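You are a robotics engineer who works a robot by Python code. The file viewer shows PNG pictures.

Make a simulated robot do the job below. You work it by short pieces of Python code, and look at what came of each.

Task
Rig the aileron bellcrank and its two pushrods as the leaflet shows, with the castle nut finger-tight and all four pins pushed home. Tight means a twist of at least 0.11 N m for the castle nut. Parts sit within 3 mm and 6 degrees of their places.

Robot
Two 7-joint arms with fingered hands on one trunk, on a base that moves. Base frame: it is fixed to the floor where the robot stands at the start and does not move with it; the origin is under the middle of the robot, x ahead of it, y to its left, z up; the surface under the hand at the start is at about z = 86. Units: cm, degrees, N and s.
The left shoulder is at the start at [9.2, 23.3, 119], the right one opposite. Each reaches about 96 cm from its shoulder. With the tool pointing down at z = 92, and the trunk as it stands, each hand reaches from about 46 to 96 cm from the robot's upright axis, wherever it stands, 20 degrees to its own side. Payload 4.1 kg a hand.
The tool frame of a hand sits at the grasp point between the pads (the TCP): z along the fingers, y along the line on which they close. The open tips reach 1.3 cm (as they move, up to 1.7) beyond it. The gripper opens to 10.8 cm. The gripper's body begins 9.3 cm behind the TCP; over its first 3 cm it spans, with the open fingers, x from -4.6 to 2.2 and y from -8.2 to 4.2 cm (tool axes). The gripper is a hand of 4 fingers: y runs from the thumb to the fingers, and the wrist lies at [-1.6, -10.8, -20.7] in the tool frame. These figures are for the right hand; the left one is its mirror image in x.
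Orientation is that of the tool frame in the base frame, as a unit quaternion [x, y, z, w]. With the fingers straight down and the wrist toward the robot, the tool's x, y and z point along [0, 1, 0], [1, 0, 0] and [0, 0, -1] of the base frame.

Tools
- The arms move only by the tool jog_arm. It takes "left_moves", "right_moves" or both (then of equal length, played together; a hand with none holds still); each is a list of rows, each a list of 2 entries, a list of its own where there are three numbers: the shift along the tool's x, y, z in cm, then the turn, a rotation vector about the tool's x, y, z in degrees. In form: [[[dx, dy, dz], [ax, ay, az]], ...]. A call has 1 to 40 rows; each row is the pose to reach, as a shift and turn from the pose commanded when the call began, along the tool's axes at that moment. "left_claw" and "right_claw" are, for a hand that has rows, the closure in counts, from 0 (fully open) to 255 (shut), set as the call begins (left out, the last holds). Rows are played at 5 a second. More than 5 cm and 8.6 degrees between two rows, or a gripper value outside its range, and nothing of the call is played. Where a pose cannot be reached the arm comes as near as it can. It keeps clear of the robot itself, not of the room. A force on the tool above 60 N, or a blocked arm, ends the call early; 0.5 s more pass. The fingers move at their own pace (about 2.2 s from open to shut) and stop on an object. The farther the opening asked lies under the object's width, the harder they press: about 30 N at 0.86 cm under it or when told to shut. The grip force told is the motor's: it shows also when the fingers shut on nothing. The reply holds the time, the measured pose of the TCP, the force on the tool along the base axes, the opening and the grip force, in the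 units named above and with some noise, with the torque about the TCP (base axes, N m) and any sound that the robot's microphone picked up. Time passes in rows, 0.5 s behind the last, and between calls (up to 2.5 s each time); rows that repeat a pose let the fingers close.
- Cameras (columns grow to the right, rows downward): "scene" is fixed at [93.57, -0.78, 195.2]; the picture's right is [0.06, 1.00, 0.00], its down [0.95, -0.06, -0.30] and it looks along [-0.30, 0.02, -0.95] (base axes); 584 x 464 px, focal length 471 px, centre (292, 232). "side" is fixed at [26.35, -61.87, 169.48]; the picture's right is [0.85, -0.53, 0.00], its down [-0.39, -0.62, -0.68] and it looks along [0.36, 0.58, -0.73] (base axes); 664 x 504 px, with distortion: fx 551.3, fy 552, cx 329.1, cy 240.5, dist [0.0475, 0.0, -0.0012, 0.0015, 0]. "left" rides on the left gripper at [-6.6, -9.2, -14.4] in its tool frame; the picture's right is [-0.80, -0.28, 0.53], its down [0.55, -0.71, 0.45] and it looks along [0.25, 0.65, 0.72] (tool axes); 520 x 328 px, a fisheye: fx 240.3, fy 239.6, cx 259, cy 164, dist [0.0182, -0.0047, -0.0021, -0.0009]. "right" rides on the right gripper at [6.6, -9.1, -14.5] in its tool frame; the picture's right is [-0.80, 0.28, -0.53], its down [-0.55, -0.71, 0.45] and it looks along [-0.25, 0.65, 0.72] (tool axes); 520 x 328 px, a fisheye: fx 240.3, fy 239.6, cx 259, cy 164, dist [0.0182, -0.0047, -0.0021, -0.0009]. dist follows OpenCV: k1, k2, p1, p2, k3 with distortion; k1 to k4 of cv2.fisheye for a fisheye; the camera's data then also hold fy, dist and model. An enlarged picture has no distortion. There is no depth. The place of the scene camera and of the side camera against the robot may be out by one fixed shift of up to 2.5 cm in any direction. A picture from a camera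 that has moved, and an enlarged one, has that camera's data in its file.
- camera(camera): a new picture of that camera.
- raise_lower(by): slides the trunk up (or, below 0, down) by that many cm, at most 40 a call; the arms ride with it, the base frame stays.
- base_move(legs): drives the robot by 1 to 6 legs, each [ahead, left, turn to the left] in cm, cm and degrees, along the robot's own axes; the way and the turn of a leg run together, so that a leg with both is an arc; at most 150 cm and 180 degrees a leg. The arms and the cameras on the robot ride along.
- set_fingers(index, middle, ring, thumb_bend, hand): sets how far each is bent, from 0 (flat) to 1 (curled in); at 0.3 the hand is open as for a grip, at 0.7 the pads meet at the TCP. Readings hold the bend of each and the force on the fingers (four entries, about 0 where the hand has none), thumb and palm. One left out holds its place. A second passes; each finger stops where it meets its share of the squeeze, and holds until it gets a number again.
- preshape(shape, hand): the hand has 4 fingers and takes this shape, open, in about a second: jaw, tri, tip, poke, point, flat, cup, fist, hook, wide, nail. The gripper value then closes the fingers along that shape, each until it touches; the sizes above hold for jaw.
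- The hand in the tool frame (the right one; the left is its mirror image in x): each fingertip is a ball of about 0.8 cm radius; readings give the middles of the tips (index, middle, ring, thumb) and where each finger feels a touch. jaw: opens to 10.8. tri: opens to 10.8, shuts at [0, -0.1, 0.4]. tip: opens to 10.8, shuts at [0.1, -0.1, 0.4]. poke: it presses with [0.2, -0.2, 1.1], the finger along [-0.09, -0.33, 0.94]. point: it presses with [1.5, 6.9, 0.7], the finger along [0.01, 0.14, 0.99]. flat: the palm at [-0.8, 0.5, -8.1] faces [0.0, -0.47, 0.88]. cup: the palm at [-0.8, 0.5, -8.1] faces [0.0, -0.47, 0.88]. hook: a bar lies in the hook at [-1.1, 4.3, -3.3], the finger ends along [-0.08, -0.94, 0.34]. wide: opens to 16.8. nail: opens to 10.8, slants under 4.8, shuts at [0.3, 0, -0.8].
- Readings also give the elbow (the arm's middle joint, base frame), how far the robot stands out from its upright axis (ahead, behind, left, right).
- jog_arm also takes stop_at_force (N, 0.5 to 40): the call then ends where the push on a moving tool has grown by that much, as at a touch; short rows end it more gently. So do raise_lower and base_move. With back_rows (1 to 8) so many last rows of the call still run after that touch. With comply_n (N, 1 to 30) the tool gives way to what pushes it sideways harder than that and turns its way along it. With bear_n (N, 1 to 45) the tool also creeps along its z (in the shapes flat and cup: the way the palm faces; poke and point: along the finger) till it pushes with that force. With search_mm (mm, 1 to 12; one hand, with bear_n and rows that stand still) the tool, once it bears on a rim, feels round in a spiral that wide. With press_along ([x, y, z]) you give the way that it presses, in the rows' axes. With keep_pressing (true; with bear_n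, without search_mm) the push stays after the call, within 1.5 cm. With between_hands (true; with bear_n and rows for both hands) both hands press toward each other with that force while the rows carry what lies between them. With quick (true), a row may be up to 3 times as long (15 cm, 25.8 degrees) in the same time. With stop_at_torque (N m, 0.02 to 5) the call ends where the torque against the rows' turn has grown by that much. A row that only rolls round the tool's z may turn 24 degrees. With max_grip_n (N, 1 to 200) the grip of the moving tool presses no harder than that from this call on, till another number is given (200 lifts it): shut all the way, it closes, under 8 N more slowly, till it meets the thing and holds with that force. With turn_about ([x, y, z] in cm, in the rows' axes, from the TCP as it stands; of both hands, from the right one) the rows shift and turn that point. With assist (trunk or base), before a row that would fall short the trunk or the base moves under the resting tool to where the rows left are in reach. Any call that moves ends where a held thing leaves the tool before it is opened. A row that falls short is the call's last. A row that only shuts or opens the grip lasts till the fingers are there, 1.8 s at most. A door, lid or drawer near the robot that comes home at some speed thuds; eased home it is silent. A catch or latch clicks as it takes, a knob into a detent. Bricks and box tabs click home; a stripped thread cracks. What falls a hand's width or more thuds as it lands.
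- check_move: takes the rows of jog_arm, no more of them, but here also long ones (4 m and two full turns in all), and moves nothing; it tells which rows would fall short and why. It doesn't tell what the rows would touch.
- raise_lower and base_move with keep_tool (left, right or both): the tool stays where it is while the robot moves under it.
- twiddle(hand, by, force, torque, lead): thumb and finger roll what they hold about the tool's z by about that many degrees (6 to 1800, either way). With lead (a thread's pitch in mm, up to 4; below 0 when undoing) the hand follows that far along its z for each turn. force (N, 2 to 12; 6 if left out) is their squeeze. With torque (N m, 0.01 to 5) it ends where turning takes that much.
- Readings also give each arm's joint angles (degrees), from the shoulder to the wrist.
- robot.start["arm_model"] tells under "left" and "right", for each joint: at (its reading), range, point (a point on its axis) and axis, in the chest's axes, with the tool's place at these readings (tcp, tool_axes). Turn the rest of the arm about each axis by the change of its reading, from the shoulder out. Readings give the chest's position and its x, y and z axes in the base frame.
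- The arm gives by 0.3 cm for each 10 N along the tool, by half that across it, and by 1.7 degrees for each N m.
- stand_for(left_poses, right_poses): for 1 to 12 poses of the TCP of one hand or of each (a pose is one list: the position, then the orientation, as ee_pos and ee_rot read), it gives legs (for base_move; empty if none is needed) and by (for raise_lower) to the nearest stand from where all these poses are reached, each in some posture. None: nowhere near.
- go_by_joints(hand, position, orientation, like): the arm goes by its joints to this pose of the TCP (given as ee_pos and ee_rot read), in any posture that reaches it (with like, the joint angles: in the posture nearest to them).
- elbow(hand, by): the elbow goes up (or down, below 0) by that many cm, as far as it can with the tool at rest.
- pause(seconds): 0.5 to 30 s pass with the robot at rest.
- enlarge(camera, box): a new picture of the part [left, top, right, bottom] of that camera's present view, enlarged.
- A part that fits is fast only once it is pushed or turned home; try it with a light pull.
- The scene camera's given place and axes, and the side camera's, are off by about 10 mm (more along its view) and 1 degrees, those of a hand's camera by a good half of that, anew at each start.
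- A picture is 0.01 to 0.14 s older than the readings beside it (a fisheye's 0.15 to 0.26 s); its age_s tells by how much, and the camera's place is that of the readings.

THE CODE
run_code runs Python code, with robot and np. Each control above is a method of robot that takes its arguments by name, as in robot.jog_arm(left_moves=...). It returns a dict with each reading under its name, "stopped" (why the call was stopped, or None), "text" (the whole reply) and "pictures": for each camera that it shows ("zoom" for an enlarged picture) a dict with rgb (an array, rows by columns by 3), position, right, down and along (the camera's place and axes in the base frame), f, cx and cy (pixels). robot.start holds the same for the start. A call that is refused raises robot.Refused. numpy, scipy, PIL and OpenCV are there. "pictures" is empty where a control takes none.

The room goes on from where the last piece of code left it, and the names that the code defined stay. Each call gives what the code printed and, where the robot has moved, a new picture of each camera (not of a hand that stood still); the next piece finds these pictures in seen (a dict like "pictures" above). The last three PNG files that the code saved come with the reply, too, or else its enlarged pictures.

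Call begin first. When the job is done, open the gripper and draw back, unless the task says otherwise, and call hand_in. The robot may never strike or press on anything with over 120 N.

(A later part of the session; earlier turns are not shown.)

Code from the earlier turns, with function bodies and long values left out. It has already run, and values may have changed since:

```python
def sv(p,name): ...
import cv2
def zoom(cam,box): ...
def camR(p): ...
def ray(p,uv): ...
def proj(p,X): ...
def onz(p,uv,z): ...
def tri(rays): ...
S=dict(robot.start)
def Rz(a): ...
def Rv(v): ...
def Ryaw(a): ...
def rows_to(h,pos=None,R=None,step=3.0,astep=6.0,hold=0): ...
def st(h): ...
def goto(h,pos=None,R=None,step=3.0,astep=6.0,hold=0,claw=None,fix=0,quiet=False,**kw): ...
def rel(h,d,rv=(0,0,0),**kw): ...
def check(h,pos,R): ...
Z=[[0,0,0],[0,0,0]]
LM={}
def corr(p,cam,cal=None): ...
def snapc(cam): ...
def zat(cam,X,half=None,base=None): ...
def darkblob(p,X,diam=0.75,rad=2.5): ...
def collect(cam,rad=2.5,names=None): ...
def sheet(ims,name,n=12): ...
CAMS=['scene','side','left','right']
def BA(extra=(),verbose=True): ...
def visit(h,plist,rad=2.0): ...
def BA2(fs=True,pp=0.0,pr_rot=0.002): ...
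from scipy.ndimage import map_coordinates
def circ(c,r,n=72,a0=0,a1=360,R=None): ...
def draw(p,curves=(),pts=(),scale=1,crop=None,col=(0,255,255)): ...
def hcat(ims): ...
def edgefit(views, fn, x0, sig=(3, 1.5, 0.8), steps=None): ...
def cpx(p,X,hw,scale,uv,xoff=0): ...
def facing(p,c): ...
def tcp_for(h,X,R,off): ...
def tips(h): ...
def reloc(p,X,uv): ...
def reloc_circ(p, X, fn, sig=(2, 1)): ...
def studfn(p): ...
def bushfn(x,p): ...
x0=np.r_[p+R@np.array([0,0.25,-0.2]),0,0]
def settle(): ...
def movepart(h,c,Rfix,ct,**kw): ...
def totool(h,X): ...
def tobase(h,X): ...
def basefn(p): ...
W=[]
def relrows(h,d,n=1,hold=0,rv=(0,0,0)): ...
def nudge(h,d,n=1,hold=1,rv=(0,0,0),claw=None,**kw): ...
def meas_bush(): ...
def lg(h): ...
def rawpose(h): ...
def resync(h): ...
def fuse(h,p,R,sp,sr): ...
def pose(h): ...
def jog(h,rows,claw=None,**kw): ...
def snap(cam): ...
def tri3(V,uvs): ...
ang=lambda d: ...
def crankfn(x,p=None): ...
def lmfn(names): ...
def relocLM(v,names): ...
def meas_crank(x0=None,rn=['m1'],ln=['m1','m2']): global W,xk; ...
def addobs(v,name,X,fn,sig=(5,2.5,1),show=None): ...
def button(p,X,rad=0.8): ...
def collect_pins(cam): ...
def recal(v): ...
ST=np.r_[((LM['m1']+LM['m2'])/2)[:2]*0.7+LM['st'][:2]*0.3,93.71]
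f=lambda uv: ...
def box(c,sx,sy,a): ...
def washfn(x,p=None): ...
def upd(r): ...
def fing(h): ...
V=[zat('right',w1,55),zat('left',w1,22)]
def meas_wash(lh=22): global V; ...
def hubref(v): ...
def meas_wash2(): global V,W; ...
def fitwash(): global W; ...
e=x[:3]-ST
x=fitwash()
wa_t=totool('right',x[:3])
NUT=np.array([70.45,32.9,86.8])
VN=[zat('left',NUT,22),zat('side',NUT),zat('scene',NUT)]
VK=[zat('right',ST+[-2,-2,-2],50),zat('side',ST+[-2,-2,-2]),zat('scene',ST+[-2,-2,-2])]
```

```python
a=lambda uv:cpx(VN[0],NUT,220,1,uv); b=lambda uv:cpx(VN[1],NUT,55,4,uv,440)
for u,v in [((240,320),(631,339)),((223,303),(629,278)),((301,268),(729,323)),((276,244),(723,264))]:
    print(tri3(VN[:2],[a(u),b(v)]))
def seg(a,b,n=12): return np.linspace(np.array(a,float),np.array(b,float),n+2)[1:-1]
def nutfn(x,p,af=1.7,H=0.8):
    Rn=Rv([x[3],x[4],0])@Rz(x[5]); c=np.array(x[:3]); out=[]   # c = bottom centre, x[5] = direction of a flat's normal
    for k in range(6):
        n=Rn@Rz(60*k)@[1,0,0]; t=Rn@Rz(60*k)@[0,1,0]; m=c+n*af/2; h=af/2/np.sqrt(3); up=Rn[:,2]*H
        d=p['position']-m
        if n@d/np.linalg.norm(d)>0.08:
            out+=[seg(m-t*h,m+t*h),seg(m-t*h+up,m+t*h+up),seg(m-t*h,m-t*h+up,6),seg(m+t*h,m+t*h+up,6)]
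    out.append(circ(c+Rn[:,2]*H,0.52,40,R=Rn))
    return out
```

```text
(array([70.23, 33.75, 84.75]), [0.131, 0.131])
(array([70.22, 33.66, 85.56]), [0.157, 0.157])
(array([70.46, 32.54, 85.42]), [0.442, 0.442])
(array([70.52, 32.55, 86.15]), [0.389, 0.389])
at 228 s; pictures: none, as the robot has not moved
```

```python
Q=[]
for u,v in [((240,320),(568,297)),((301,268),(631,339)),((276,244),(629,278)),((290,198),(729,323))]:
    q=tri3(VN[:2],[a(u),b(v)]); print(q); Q.append(q[0])
print(np.linalg.norm(Q[1]-Q[0]),np.linalg.norm(Q[3]-Q[1]),ang(Q[1]-Q[0]),ang(Q[3]-Q[1]))
c0=Q[0]+Q[3]-Q[1]
x=edgefit(VN,lambda x,p:nutfn(np.r_[x[:3],0,0,x[3]],p,x[4],x[5]),np.r_[c0,ang(Q[1]-Q[0])+90,1.7,0.8],sig=(2,1),steps=[.03,.03,.03,1,.02,.02]); print(x)
AF,NH=x[4],x[5]; xn=np.r_[x[:3],0,0,x[3]]
sv(hcat([draw(VN[0],nutfn(xn,VN[0],AF,NH),crop=(NUT,220)),draw(VN[1],nutfn(xn,VN[1],AF,NH),crop=(NUT,55),scale=4),draw(VN[2],nutfn(xn,VN[2],AF,NH),crop=(NUT,55),scale=4)]),'a.png')
```

```text
(array([69.61, 33.48, 85.82]), [0.002, 0.002])
(array([69.76, 32.44, 85.92]), [0.005, 0.005])
(array([69.83, 32.43, 86.67]), [0.02, 0.02])
(array([70.69, 32.15, 85.89]), [0.019, 0.019])
1.0547635117132261 0.9701854107853481 -81.8945434127705 -17.40973028489936
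[70.56 33.22 85.78 11.63  1.72  0.76]
at 228 s; pictures: a.png
```

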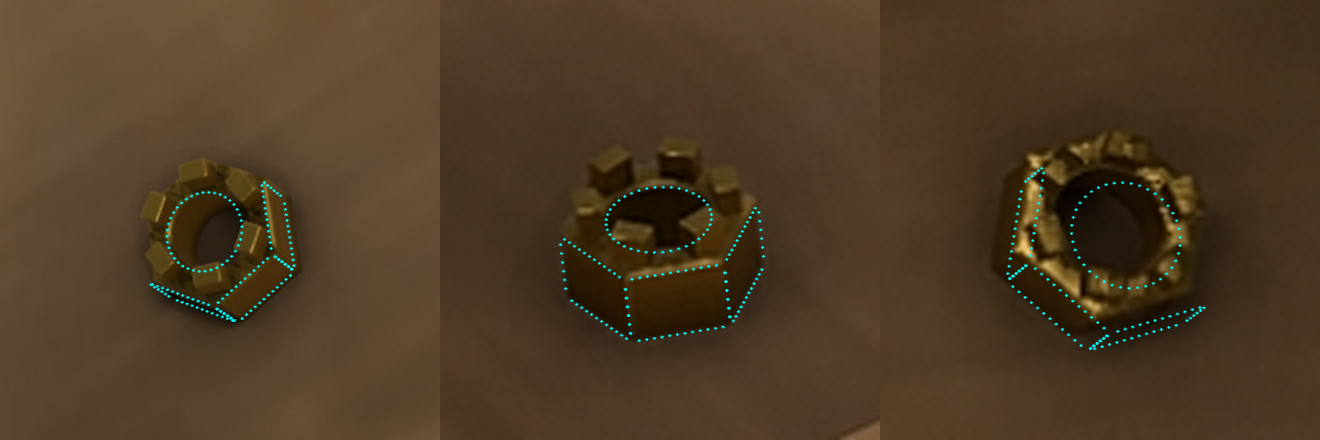

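```python
TZ=85.97
x=edgefit(VN,lambda x,p:nutfn(np.r_[x[:2],TZ,0,0,x[2]],p,1.7,0.78),[70.5,33.08,11],sig=(3,2,1),steps=[.02,.02,1]); print(x)
xn=np.r_[x[:2],TZ,0,0,x[2]]; AF,NH=1.7,0.78
Rg=Ryaw(x[2]); G=tcp_for('left',[x[0],x[1],TZ+0.5],Rg,[-0.09,0,0])
goto('left',G+[0,0,3],Rg,claw=192,hold=2); snap('left'); goto('left',G+[0,0,1.5],Rg,hold=2); settle(); snap('left'); fing('left')
V=[zat('left',xn[:3],45),zat('side',xn[:3])]
T=tips('left')[[0,3]]; print(T,T.mean(0))
sv(hcat([draw(VN[0],nutfn(xn,VN[0],AF,NH),crop=(NUT,220)),draw(VN[2],nutfn(xn,VN[2],AF,NH),crop=(NUT,55),scale=4)]),'b.png')
sv(hcat([draw(V[0],nutfn(xn,V[0],AF,NH),T),draw(V[1],nutfn(xn,V[1],AF,NH),T,crop=(NUT,130),scale=2)]),'a.png')
```

```text
[70.48 33.06  9.9 ]
left t=229.1 p [70.46 33.08 89.48] yaw 9.8 z [0.001, 0.003, -1.0] F [-0.4, -0.2, 0.7] T [0.01, 0.0, 0.0] w 2.71 gf 0.0 stop: None
left t=229.8 p [70.49 33.19 87.93] yaw 9.9 z [0.0, 0.001, -1.0] F [-0.5, 0.3, -0.5] T [-0.04, -0.01, -0.02] w 2.71 gf 0.0 stop: None
nail w 2.71 bend [0.69, 0.93, 0.95, 0.29] tips [[-0.17, 2.11, -0.86], [0.89, -0.38, -5.08], [0.0, -2.22, -0.98]] ff [0.0, 0.0, 0.1, 0.1, 0.0, 0.0] touch None mean [0.19, -0.29, 0.08]
[[72.56 33.42 88.82]
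 [68.27 32.85 88.94]] [70.41 33.13 88.88]
at 230 s; pictures: scene, left, side, b.png, a.png
```

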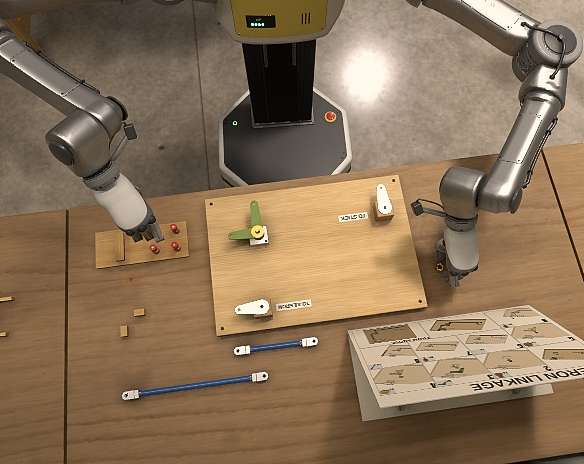

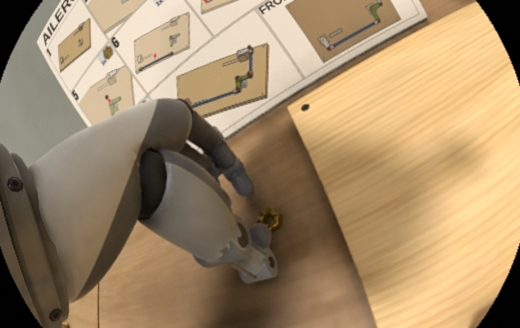

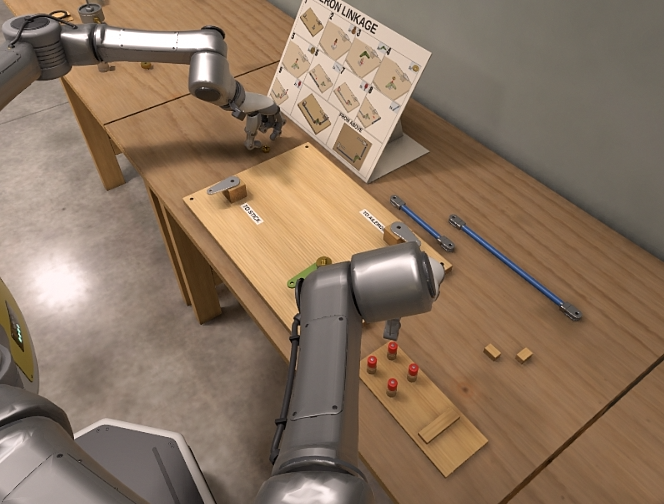

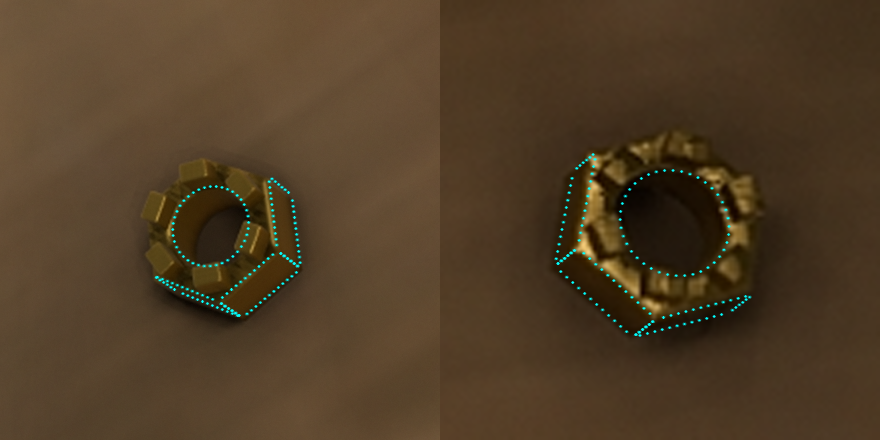

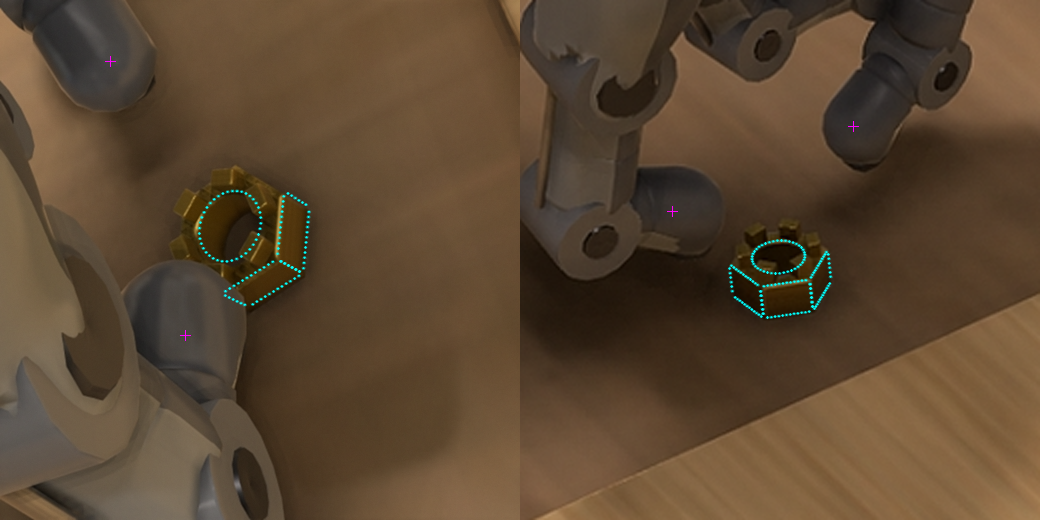

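```python
goto('left',G+[0.04,0,-0.1],Rg,step=0.5,hold=1,stop_at_force=4)
jog('left',[Z]*9,bear_n=3); st('left'); fing('left')
jog('left',[Z]*8,255,bear_n=3,max_grip_n=5); st('left'); fing('left'); snap('left')
nut_t=totool('left',xn[:3]); print(nut_t)
nudge('left',[0,0,1.6],n=2,hold=3); fing('left'); snap('left')
c=tobase('left',nut_t); V=[zat('left',c,40),zat('side',c)]
x=edgefit(V,lambda x,p:nutfn(x,p,AF,NH),np.r_[c,0,0,xn[5]],sig=(3,2,1),steps=[.02,.02,.02,1,1,1]); print(c,x)
sv(hcat([draw(V[0],nutfn(x,V[0],AF,NH)),draw(V[1],nutfn(x,V[1],AF,NH),crop=(c,87),scale=3)]),'a.png')
```

```text
left t=231.5 p [70.5  33.13 86.38] yaw 9.9 z [-0.001, -0.001, -1.0] F [-0.1, -0.3, 0.4] T [-0.02, 0.02, 0.0] w 2.71 gf 0.1 stop: None
left t=233.5 p [70.44 33.11 86.17] yaw 9.7 z [-0.001, -0.007, -1.0] F [-1.1, -0.5, 1.2] T [-0.02, -0.05, -0.02] w 2.65 gf 0.1 stop: None
nail w 2.65 bend [0.7, 0.93, 0.95, 0.29] tips [[-0.12, 2.1, -0.76], [0.89, -0.38, -5.08], [0.0, -2.22, -0.98]] ff [2.5, 0.0, 0.0, 0.0, 0.0, 0.0] touch [[-0.46, 1.8, 0.07], None, None, None] mean [0.24, 0.14, 2.09]
left t=235.7 p [70.4  32.98 85.99] yaw 9.7 z [-0.002, -0.009, -1.0] F [0.4, 1.4, 3.1] T [0.01, 0.0, 0.0] w 1.35 gf 5.7 stop: None
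nail w 1.35 bend [0.72, 1.0, 1.0, 0.29] tips [[-0.25, 1.47, -0.75], [0.87, -0.3, -6.21], [-0.1, -1.52, -0.92]] ff [6.5, 0.0, 0.0, 0.0, 4.8, 0.1] touch [[-0.34, 0.91, -0.5], None, None, [-0.11, -0.78, -0.88]] mean [0.58, 0.35, 2.9]
[0.03 0.06 0.16]
left t=236.8 p [70.38 33.02 87.66] yaw 9.7 z [-0.001, -0.006, -1.0] F [-0.6, -0.3, 0.4] T [-0.01, 0.03, -0.01] w 1.37 gf 4.9 stop: None
nail w 1.37 bend [0.72, 1.0, 1.0, 0.29] tips [[-0.25, 1.47, -0.75], [0.87, -0.3, -6.21], [-0.1, -1.52, -0.92]] ff [4.3, 0.0, 0.1, 0.0, 4.3, 0.0] touch [[-0.32, 0.86, -0.63], None, None, [-0.12, -0.8, -0.8]] mean [-0.15, 0.02, -0.13]
[70.4  33.09 87.46] [70.48 33.13 87.36 -1.23  7.38 14.97]
at 237 s; pictures: scene, left, side, a.png
```

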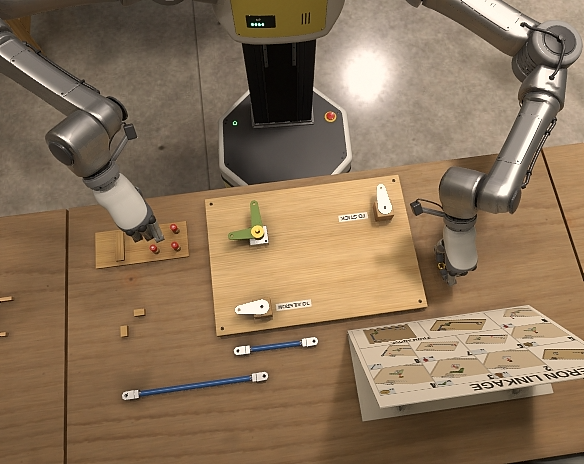

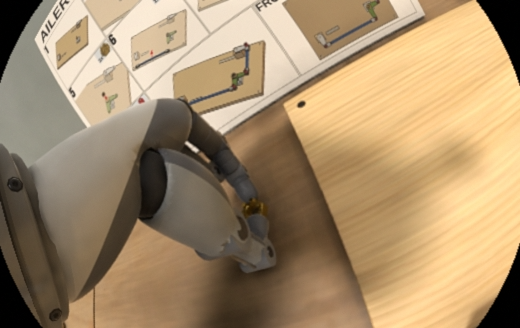

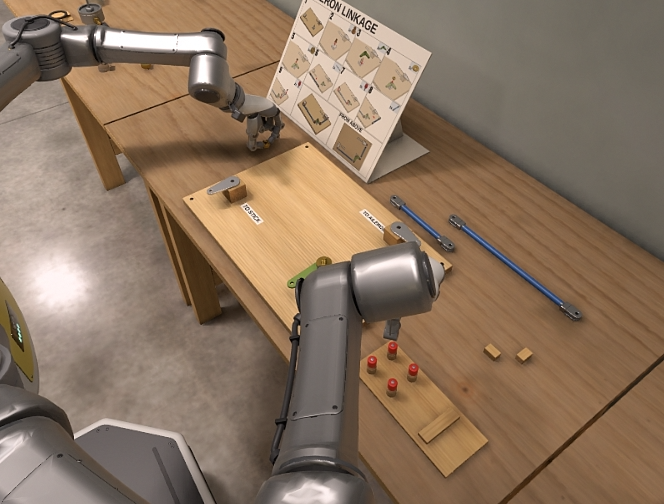

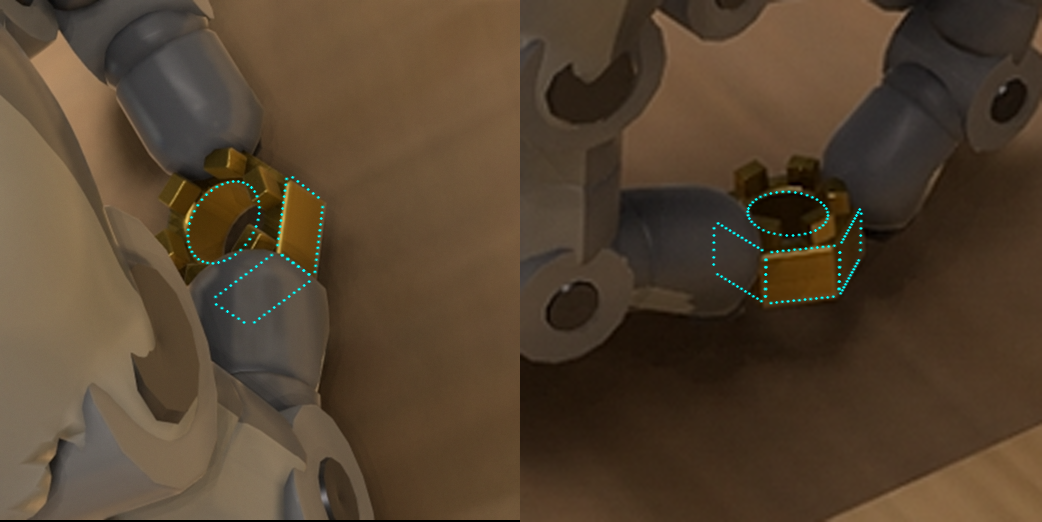

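```python
nut_t=totool('left',x[:3]); Rn_t=pose('left')[1].T@Rv([x[3],x[4],0])@Rz(x[5])
RO=Rv([25,0,0])@Ryaw(55); PO=[72,-24,99]
print(check('right',PO,RO)[:200]); goto('right',PO,RO); print(S['right_joint angles'])
rel('left',[0,0,11],step=1.2)
Rg=Rv([0,-5,0])@Ryaw(5)
goto('left',tcp_for('left',ST+[0,0,4],Rg,nut_t),Rg,step=2.0); fing('left')
goto('left',tcp_for('left',ST+[0,0,1.2],Rg,nut_t),Rg,step=0.8,hold=1); settle(); fing('left'); print(S['left_joint angles'])
def eul(R):
    z=R[:,2]; ax=np.cross([0,0,1],z); s_=np.linalg.norm(ax); v=np.degrees(ax/s_*np.arcsin(s_)) if s_>1e-9 else np.zeros(3)
    Q=Rv(v).T@R; return [v[0],v[1],ang(Q[:,0])]
def look_nut():
    global V,x0
    snap('left'); snap('right'); c=tobase('left',nut_t); V=[zat('left',c-[0,0,1.5],55),zat('right',c-[0,0,1.5],28)]
    x0=np.r_[c,eul(pose('left')[1]@Rn_t)]
    sv(hcat([draw(v,nutfn(x0,v,AF,NH)+hubref(v)(ST)[:2]+[circ(LM['m1'],0.275)]) for v in V]),'a.png')
look_nut()
```

```text
every row is in reach
right fingertips at the last pose, as now bent (base frame): [[73.3, -22.3, 100.7], [72.4, -26.8, 103.3], [73.7, -28.5, 103.5], [70.4, -26.4, 98.7]]
right t=238.5 p [ 71.94 -23.92  99.01] yaw 52.5 z [-0.005, 0.425, -0.905] F [0.4, 0.9, 0.5] T [0.0, -0.01, -0.02] w 3.81 gf 0.0 stop: None
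[68.8, 67.4, -61.1, 85.2, 132.6, -46.7, -35.2]
left t=240.9 p [70.3  32.99 98.56] yaw 9.8 z [-0.001, -0.005, -1.0] F [-0.3, -0.9, -0.4] T [0.01, 0.01, 0.04] w 1.29 gf 4.8 stop: None
left t=246.4 p [60.28 -8.65 97.93] yaw 5.0 z [0.084, 0.004, -0.996] F [-0.3, 0.6, -0.5] T [-0.01, -0.04, -0.01] w 1.28 gf 5.3 stop: None
nail w 1.28 bend [0.72, 1.0, 1.0, 0.29] tips [[-0.25, 1.47, -0.75], [0.87, -0.3, -6.21], [-0.08, -1.35, -0.87]] ff [4.2, 0.0, 0.0, 0.0, 4.1, 0.1] touch [[-0.29, 0.8, -0.74], None, None, [-0.11, -0.87, -0.7]] mean None
left t=247.6 p [60.2  -8.78 95.14] yaw 5.1 z [0.089, -0.001, -0.996] F [-0.3, 0.6, -0.5] T [0.01, 0.01, 0.01] w 1.28 gf 5.1 stop: None
nail w 1.28 bend [0.72, 1.0, 1.0, 0.29] tips [[-0.25, 1.47, -0.75], [0.87, -0.3, -6.21], [-0.08, -1.35, -0.87]] ff [4.2, 0.0, 0.0, 0.1, 4.1, 0.1] touch [[-0.23, 0.94, -0.72], None, None, [-0.09, -0.73, -0.68]] mean [-0.17, -0.23, -0.16]
[86.6, 24.2, -67.2, 96.1, -133.2, 95.8, -90.7]
at 248 s; pictures: scene, right, left, side, a.png
```

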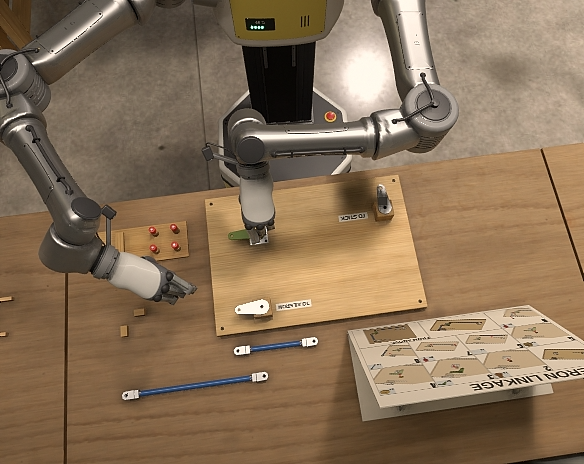

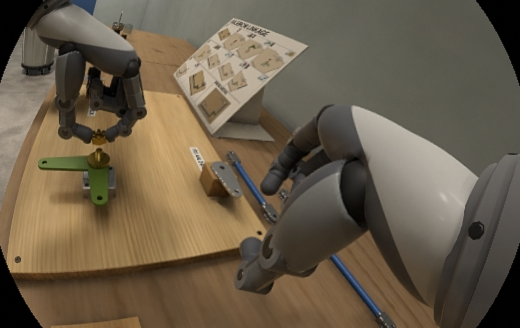

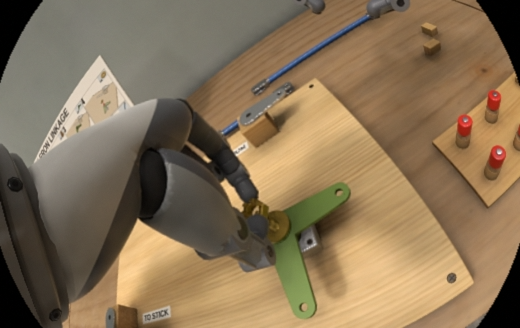

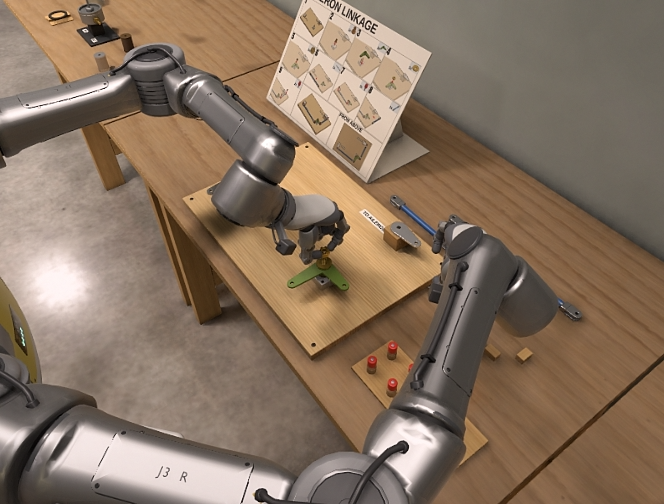

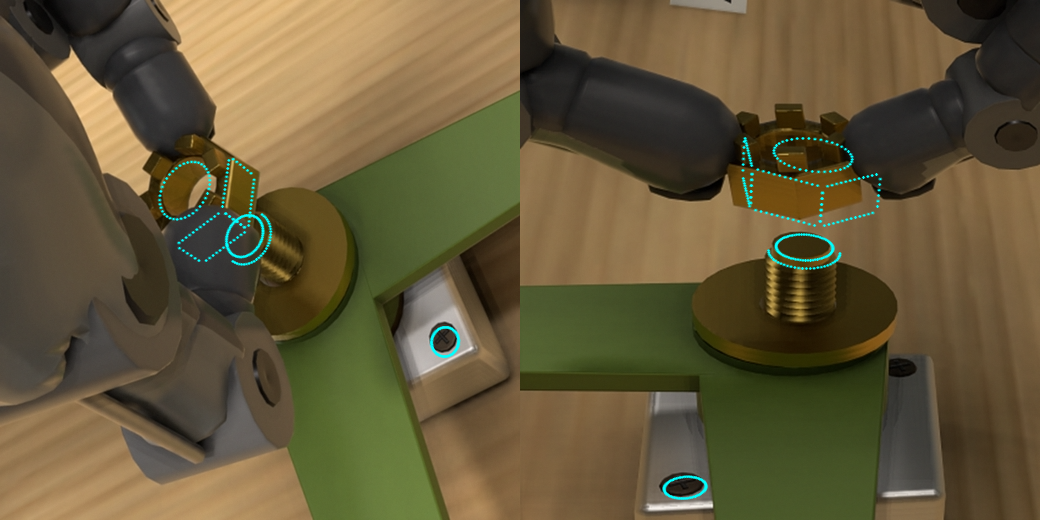

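```python
def nutfn2(x,p,occl=True):
    Rn=Rv([x[3],x[4],0])@Rz(x[5]); c=np.array(x[:3]); out=[]
    ty=pose('left')[1][:,1]
    for k in range(6):
        n=Rn@Rz(60*k)@[1,0,0]; t=Rn@Rz(60*k)@[0,1,0]; m=c+n*AF/2; h=AF/2/np.sqrt(3); up=Rn[:,2]*NH
        d=p['position']-m
        if n@d/np.linalg.norm(d)>0.08 and not(occl and abs(n@ty)>0.85):
            out+=[seg(m-t*h,m+t*h),seg(m-t*h+up,m+t*h+up),seg(m-t*h,m-t*h+up,6),seg(m+t*h,m+t*h+up,6)]
    f=facing(p,c)-x[5]
    out.append(circ(c+Rn[:,2]*NH,0.52,24,f+110,f+250,R=Rn))
    return out
def fit_nut(starts=([0,0,0],[-0.2,0,0.1])):
    global W
    W=[relocLM(v,['m1']) for v in V]
    for d in starts:
        x=edgefit(W,nutfn2,x0+np.r_[d,0,0,0],sig=(3,2,1),steps=[.02,.02,.02,1,1,1]); print(x,x[:3]-ST)
    sv(hcat([draw(v,nutfn2(x,v)+hubref(v)(ST)[:2],crop=(x[:3],130),scale=3) for v in W]),'a.png')
    return x
x=fit_nut()
```

```text
reloc left ['m1'] [ 0.06 -0.07]
  reloc right ['m1'] [-0.04 -0.05]
[60.25 -8.81 94.94  1.76  5.62 12.44] [-0.06 -0.13  1.23]
[60.28 -8.91 95.04 -1.07 -7.08  4.77] [-0.03 -0.24  1.33]
at 248 s; pictures: a.png
```

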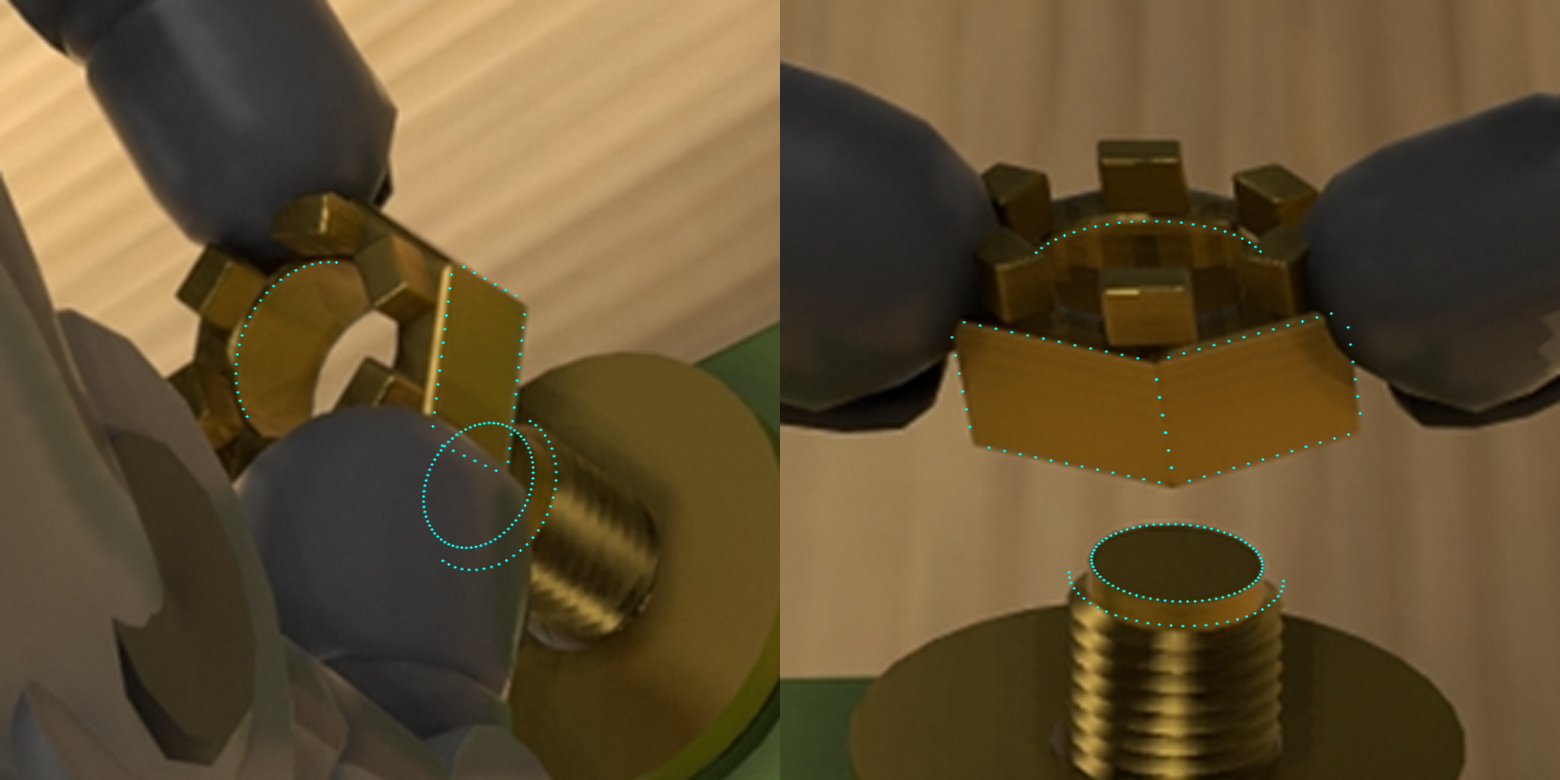

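```python
nut_t=totool('left',x[:3]); Rn_t=pose('left')[1].T@Rv([x[3],x[4],0])@Rz(x[5]); print(nut_t)
movepart('left',x[:3],Rv([x[3],x[4],0]).T,ST+[0,0,0.45],step=0.4,astep=2.5,hold=1); settle()
look_nut(); x=fit_nut(([0,0,0],))
```

```text
[-0.15  0.04  0.04]
left t=249.1 p [60.26 -8.51 94.19] yaw 5.1 z [-0.033, 0.016, -0.999] F [0.4, -0.2, -0.8] T [-0.05, 0.0, -0.01] w 1.28 gf 5.0 stop: None
  reloc left ['m1'] [ 0.06 -0.01]
  reloc right ['m1'] [-0.04 -0.07]
[60.24 -8.64 94.19  0.34  2.24  4.43] [-0.07  0.03  0.48]
at 250 s; pictures: scene, left, side, a.png
```

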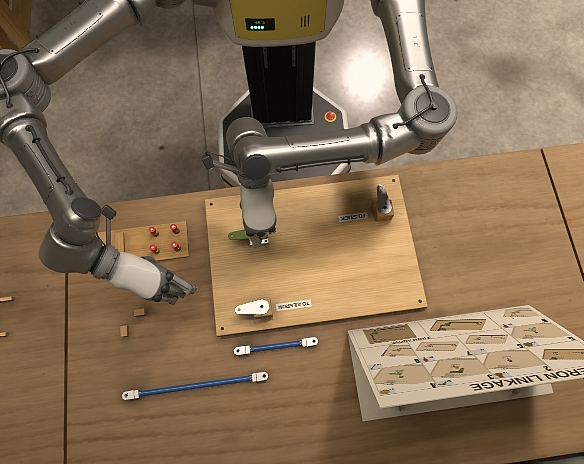

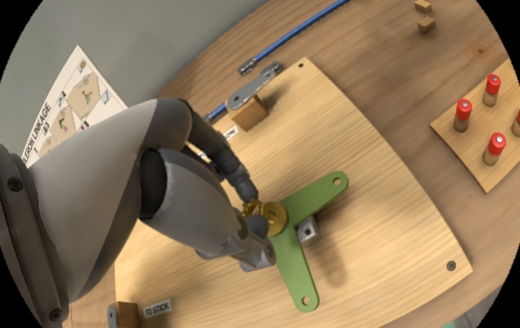

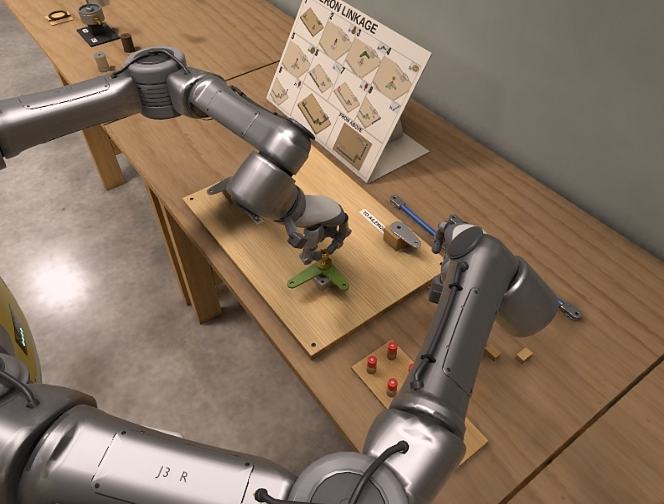

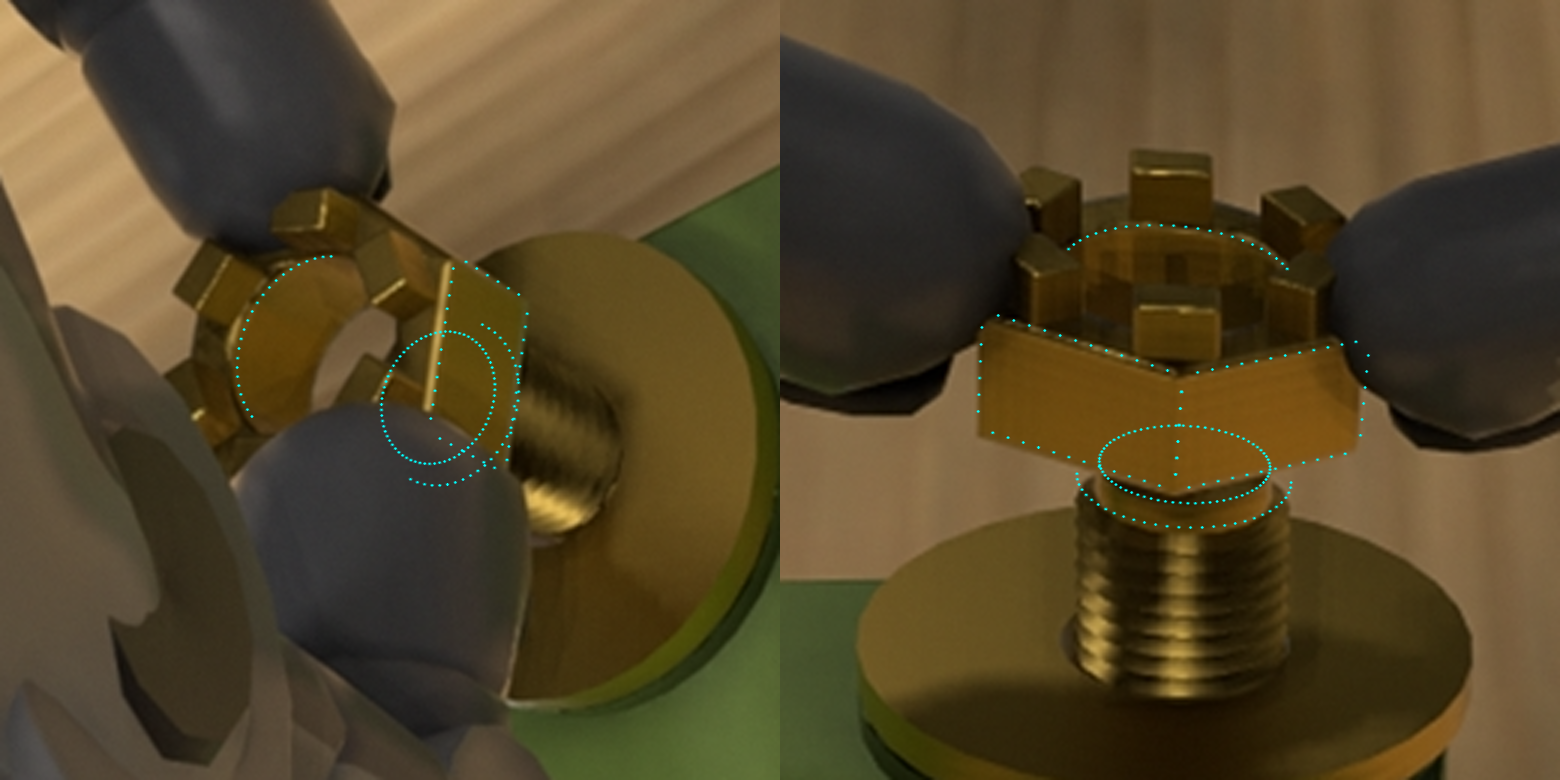

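```python
movepart('left',x[:3],Rv([0,-1.6,0]),ST+[0,0,0.3],step=0.4,astep=2.5,hold=1)
nudge('left',[0,0,-1.2],n=12,stop_at_force=2); settle(); fing('left')
look_nut(); x=fit_nut(([0,0,0],))
```

```text
left t=250.3 p [60.28 -8.57 94.03] yaw 5.0 z [-0.005, 0.016, -1.0] F [-0.2, 0.2, 0.5] T [0.01, -0.01, 0.03] w 1.28 gf 4.9 stop: None
left t=252.6 p [60.29 -8.62 93.33] yaw 5.0 z [-0.005, 0.015, -1.0] F [-1.0, -0.8, -0.2] T [0.01, -0.03, -0.02] w 1.18 gf 5.4 stop: stopped in row 9 (left hand): the force on the tool changed by as much as was asked; the commanded pose now lies on the row's line, as far along as the tool got
nail w 1.18 bend [0.72, 1.0, 1.0, 0.28] tips [[-0.15, 1.31, -0.78], [0.87, -0.3, -6.21], [-0.08, -1.51, -0.92]] ff [3.8, 0.0, 0.0, 0.0, 5.0, 0.0] touch [[-0.31, 0.75, -0.62], None, None, [-0.16, -0.92, -0.65]] mean [-1.1, -0.65, -0.04]
  reloc left ['m1'] [-0.09 -0.07]
  reloc right ['m1'] [-0.05 -0.07]
[60.31 -8.68 93.09 -2.4   0.13  1.67] [ 0.   -0.   -0.62]
at 253 s; pictures: scene, left, side, a.png
```

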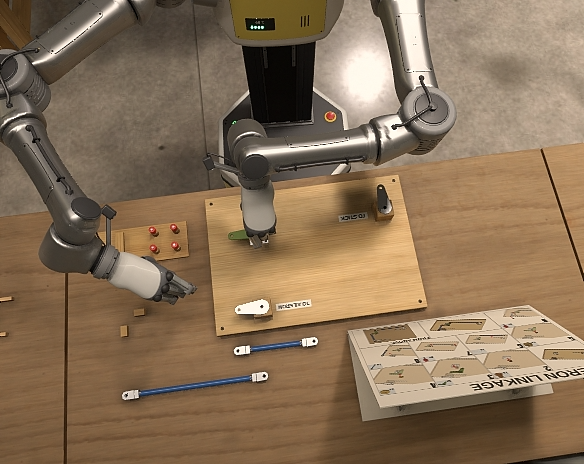

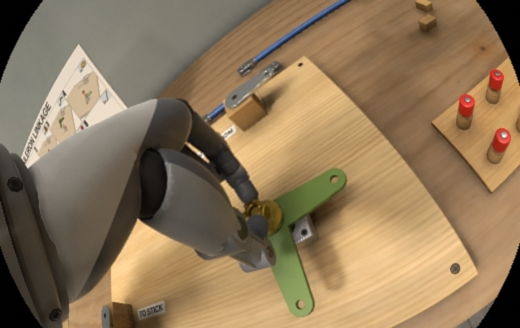

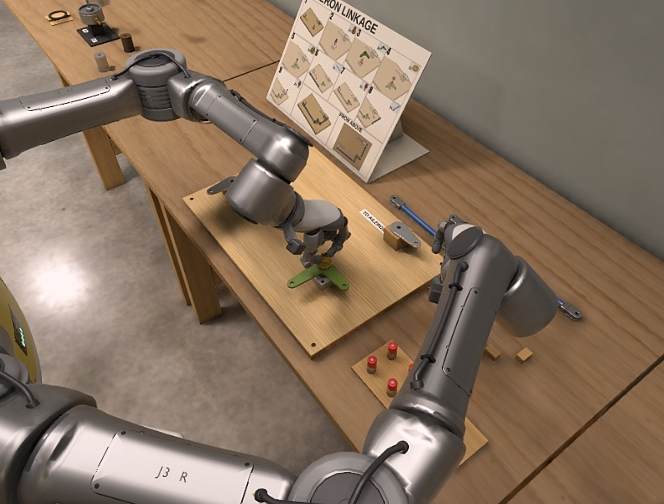

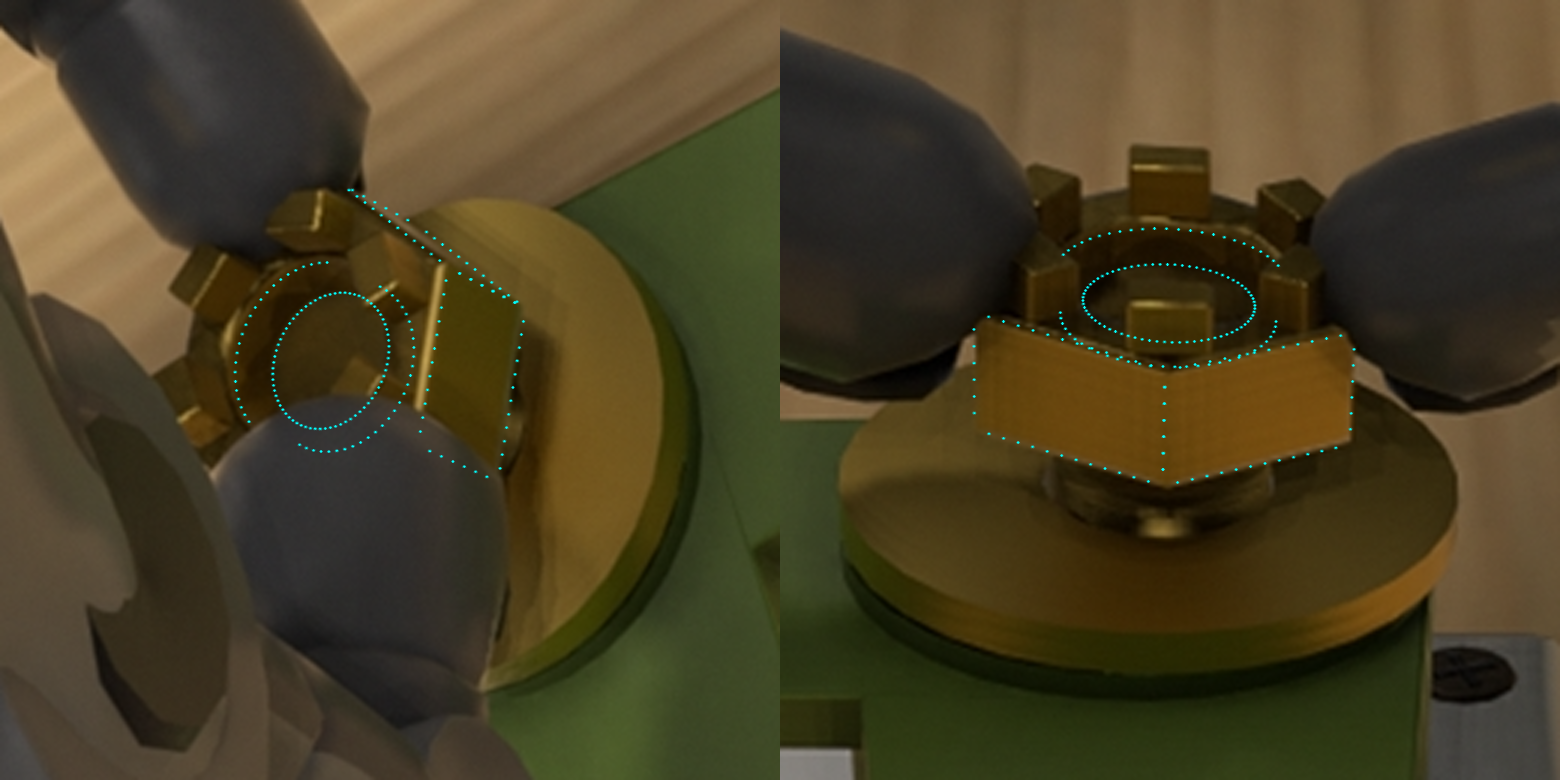

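```python
def extra(r): print([l for l in r['text'].split('\n') if not l.startswith(('left_','right_','chest','stands','trunk','robot x','time'))])
nudge('left',[-0.08,-0.05,-0.1],hold=3); fing('left')
r=upd(robot.twiddle(hand='left',by=180,lead=1.5,torque=0.1)); resync('left'); st('left'); fing('left'); extra(r)
xl=x.copy()
def look_nut2(z0,a0=None):
    global V,W
    snap('left'); snap('right'); c=np.r_[ST[:2],z0]; V=[zat('left',c-[0,0,0.8],55),zat('right',c-[0,0,0.8],28)]
    W=[relocLM(v,['m1']) for v in V]; best=[]
    for a0 in range(0,60,15):
        y=edgefit(W[1:],lambda y,p:nutfn2(np.r_[ST[:2],y[0],0,0,y[1]],p,False),[z0,a0],sig=(3,1.5),steps=[.03,2]); 
        im=cv2.GaussianBlur(W[1]['rgb'].astype(np.float32),(0,0),1.2); g=np.linalg.norm(np.concatenate([cv2.Sobel(im,-1,1,0),cv2.Sobel(im,-1,0,1)],2),axis=2)
        uv=proj(W[1],np.vstack(nutfn2(np.r_[ST[:2],y[0],0,0,y[1]],W[1],False)))-0.5
        best.append((np.sqrt(map_coordinates(g,[uv[:,1],uv[:,0]],order=1)).mean(),y[0],y[1]%60))
    b=max(best); print('nut z,angle',np.array(b[1:])); x=np.r_[ST[:2],b[1],0,0,b[2]]
    sv(hcat([draw(v,nutfn2(x,v,False),crop=(x[:3],130),scale=2) for v in W]),'a.png'); return b[1]
zn_=look_nut2(93.02)
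```

```text
left t=253.9 p [60.17 -8.57 93.26] yaw 5.0 z [-0.005, 0.016, -1.0] F [1.5, 1.6, 1.1] T [0.0, 0.03, -0.01] w 1.19 gf 5.6 stop: None
nail w 1.19 bend [0.72, 1.0, 1.0, 0.29] tips [[-0.23, 1.36, -0.82], [0.87, -0.3, -6.21], [-0.12, -1.38, -0.92]] ff [5.5, 0.1, 0.0, 0.1, 4.2, 0.0] touch [[-0.2, 0.88, -0.56], None, None, [-0.24, -0.79, -0.73]] mean [1.07, 0.52, 1.91]
left t=272.6 p [60.22 -8.55 93.63] yaw 5.4 z [-0.002, 0.021, -1.0] F [0.3, 1.3, 1.0] T [-0.02, -0.01, 0.0] w 1.93 gf 0.1 stop: None
nail w 1.93 bend [0.71, 0.93, 0.95, 0.28] tips [[-0.17, 1.84, -0.74], [0.8, -0.44, -5.05], [0.02, -1.91, -0.76]] ff [0.1, 0.0, 0.0, 0.0, 0.0, 0.1] touch None mean [0.17, 0.94, 0.25]
['fingers rolled: 180.0', 'strokes: 4']
  reloc left ['m1'] [ 0.01 -0.12]
  reloc right ['m1'] [-0.05 -0.07]
nut z,angle [93.05 10.77]
at 273 s; pictures: scene, left, side, a.png
```

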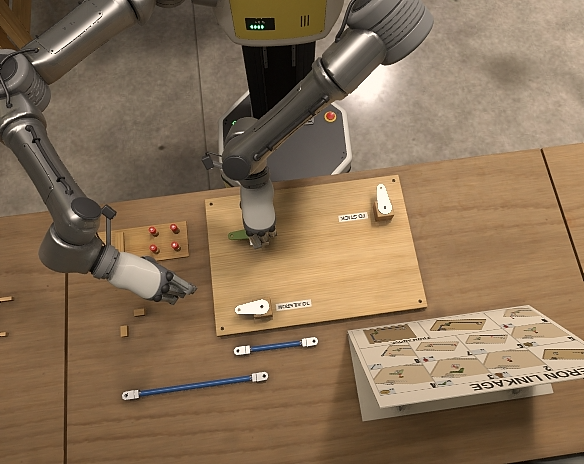

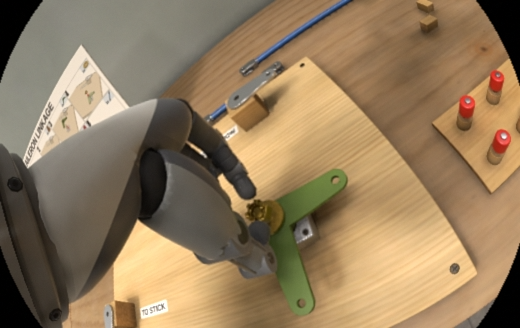

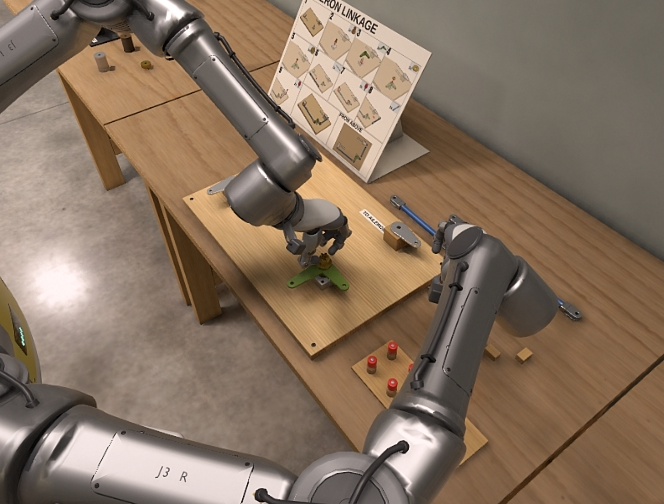

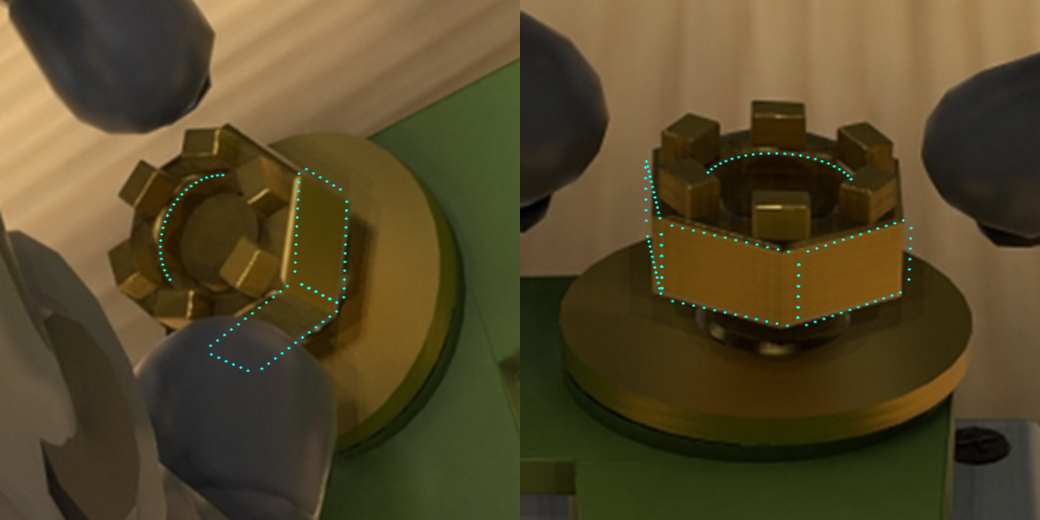

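```python
print(r['text'])
print(tips('left'))
sv(hcat([draw(v,[],tips('left')[[0,3]]) for v in W]),'a.png')
```

```text
time: 272.6
left_ee_pos: [60.22, -8.55, 93.63]
left_ee_rot: [0.673, 0.74, 0.007, -0.008]
left_ft_force: [0.3, 1.3, 1.0]
left_mean force: [0.17, 0.94, 0.25]
left_wrist_torque: [-0.02, -0.01, 0.0]
left_grip_width: 1.93
left_grasp_force: 0.1
left_shape: nail
left_bend: [0.71, 0.93, 0.95, 0.28]
left_finger forces: [0.1, 0.0, 0.0, 0.0, 0.0, 0.1]
left_fingertips: [[-0.17, 1.84, -0.74], [0.8, -0.44, -5.05], [2.76, -0.74, -6.07], [0.02, -1.91, -0.76]]
left_joint angles: [123.1, 19.2, -117.0, 88.9, -94.2, 53.2, -77.1]
left_elbow: [41.78, 15.99, 136.98]
right_ee_pos: [71.92, -23.99, 99.15]
right_ee_rot: [0.292, 0.931, 0.206, -0.069]
right_ft_force: [0.1, -0.5, 0.4]
right_mean force: [0.0, -0.08, 0.02]
right_wrist_torque: [-0.02, 0.01, 0.01]
right_grip_width: 3.81
right_grasp_force: 0.1
right_shape: nail
right_bend: [0.63, 0.93, 0.95, 0.28]
right_finger forces: [0.0, 0.1, 0.0, 0.0, 0.0, 0.1]
right_fingertips: [[0.17, 2.62, -0.71], [-0.96, -0.34, -5.17], [-2.65, -0.79, -5.99], [-0.02, -2.85, -0.83]]
right_joint angles: [69.5, 67.7, -61.2, 85.5, 132.4, -46.8, -34.3]
right_elbow: [34.44, -52.26, 117.14]
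trunk travel left (down, up): [-65.5, 28.5]
robot x, y, heading: [0.17, -0.04, 0.1]
stands out: [78.1, 28.9, 30.4, 59.6]
chest position: [0.54, -0.14, 114.88]
chest axes: [[1.0, 0.0, -0.0047], [0.0, 1.0, 0.002], [0.0047, -0.002, 1.0]]
fingers rolled: 180.0
strokes: 4
[[62.08 -8.49 94.34]
 [59.73 -7.83 98.67]
 [59.26 -5.93 99.74]
 [58.33 -8.65 94.37]]
at 273 s; pictures: a.png
```

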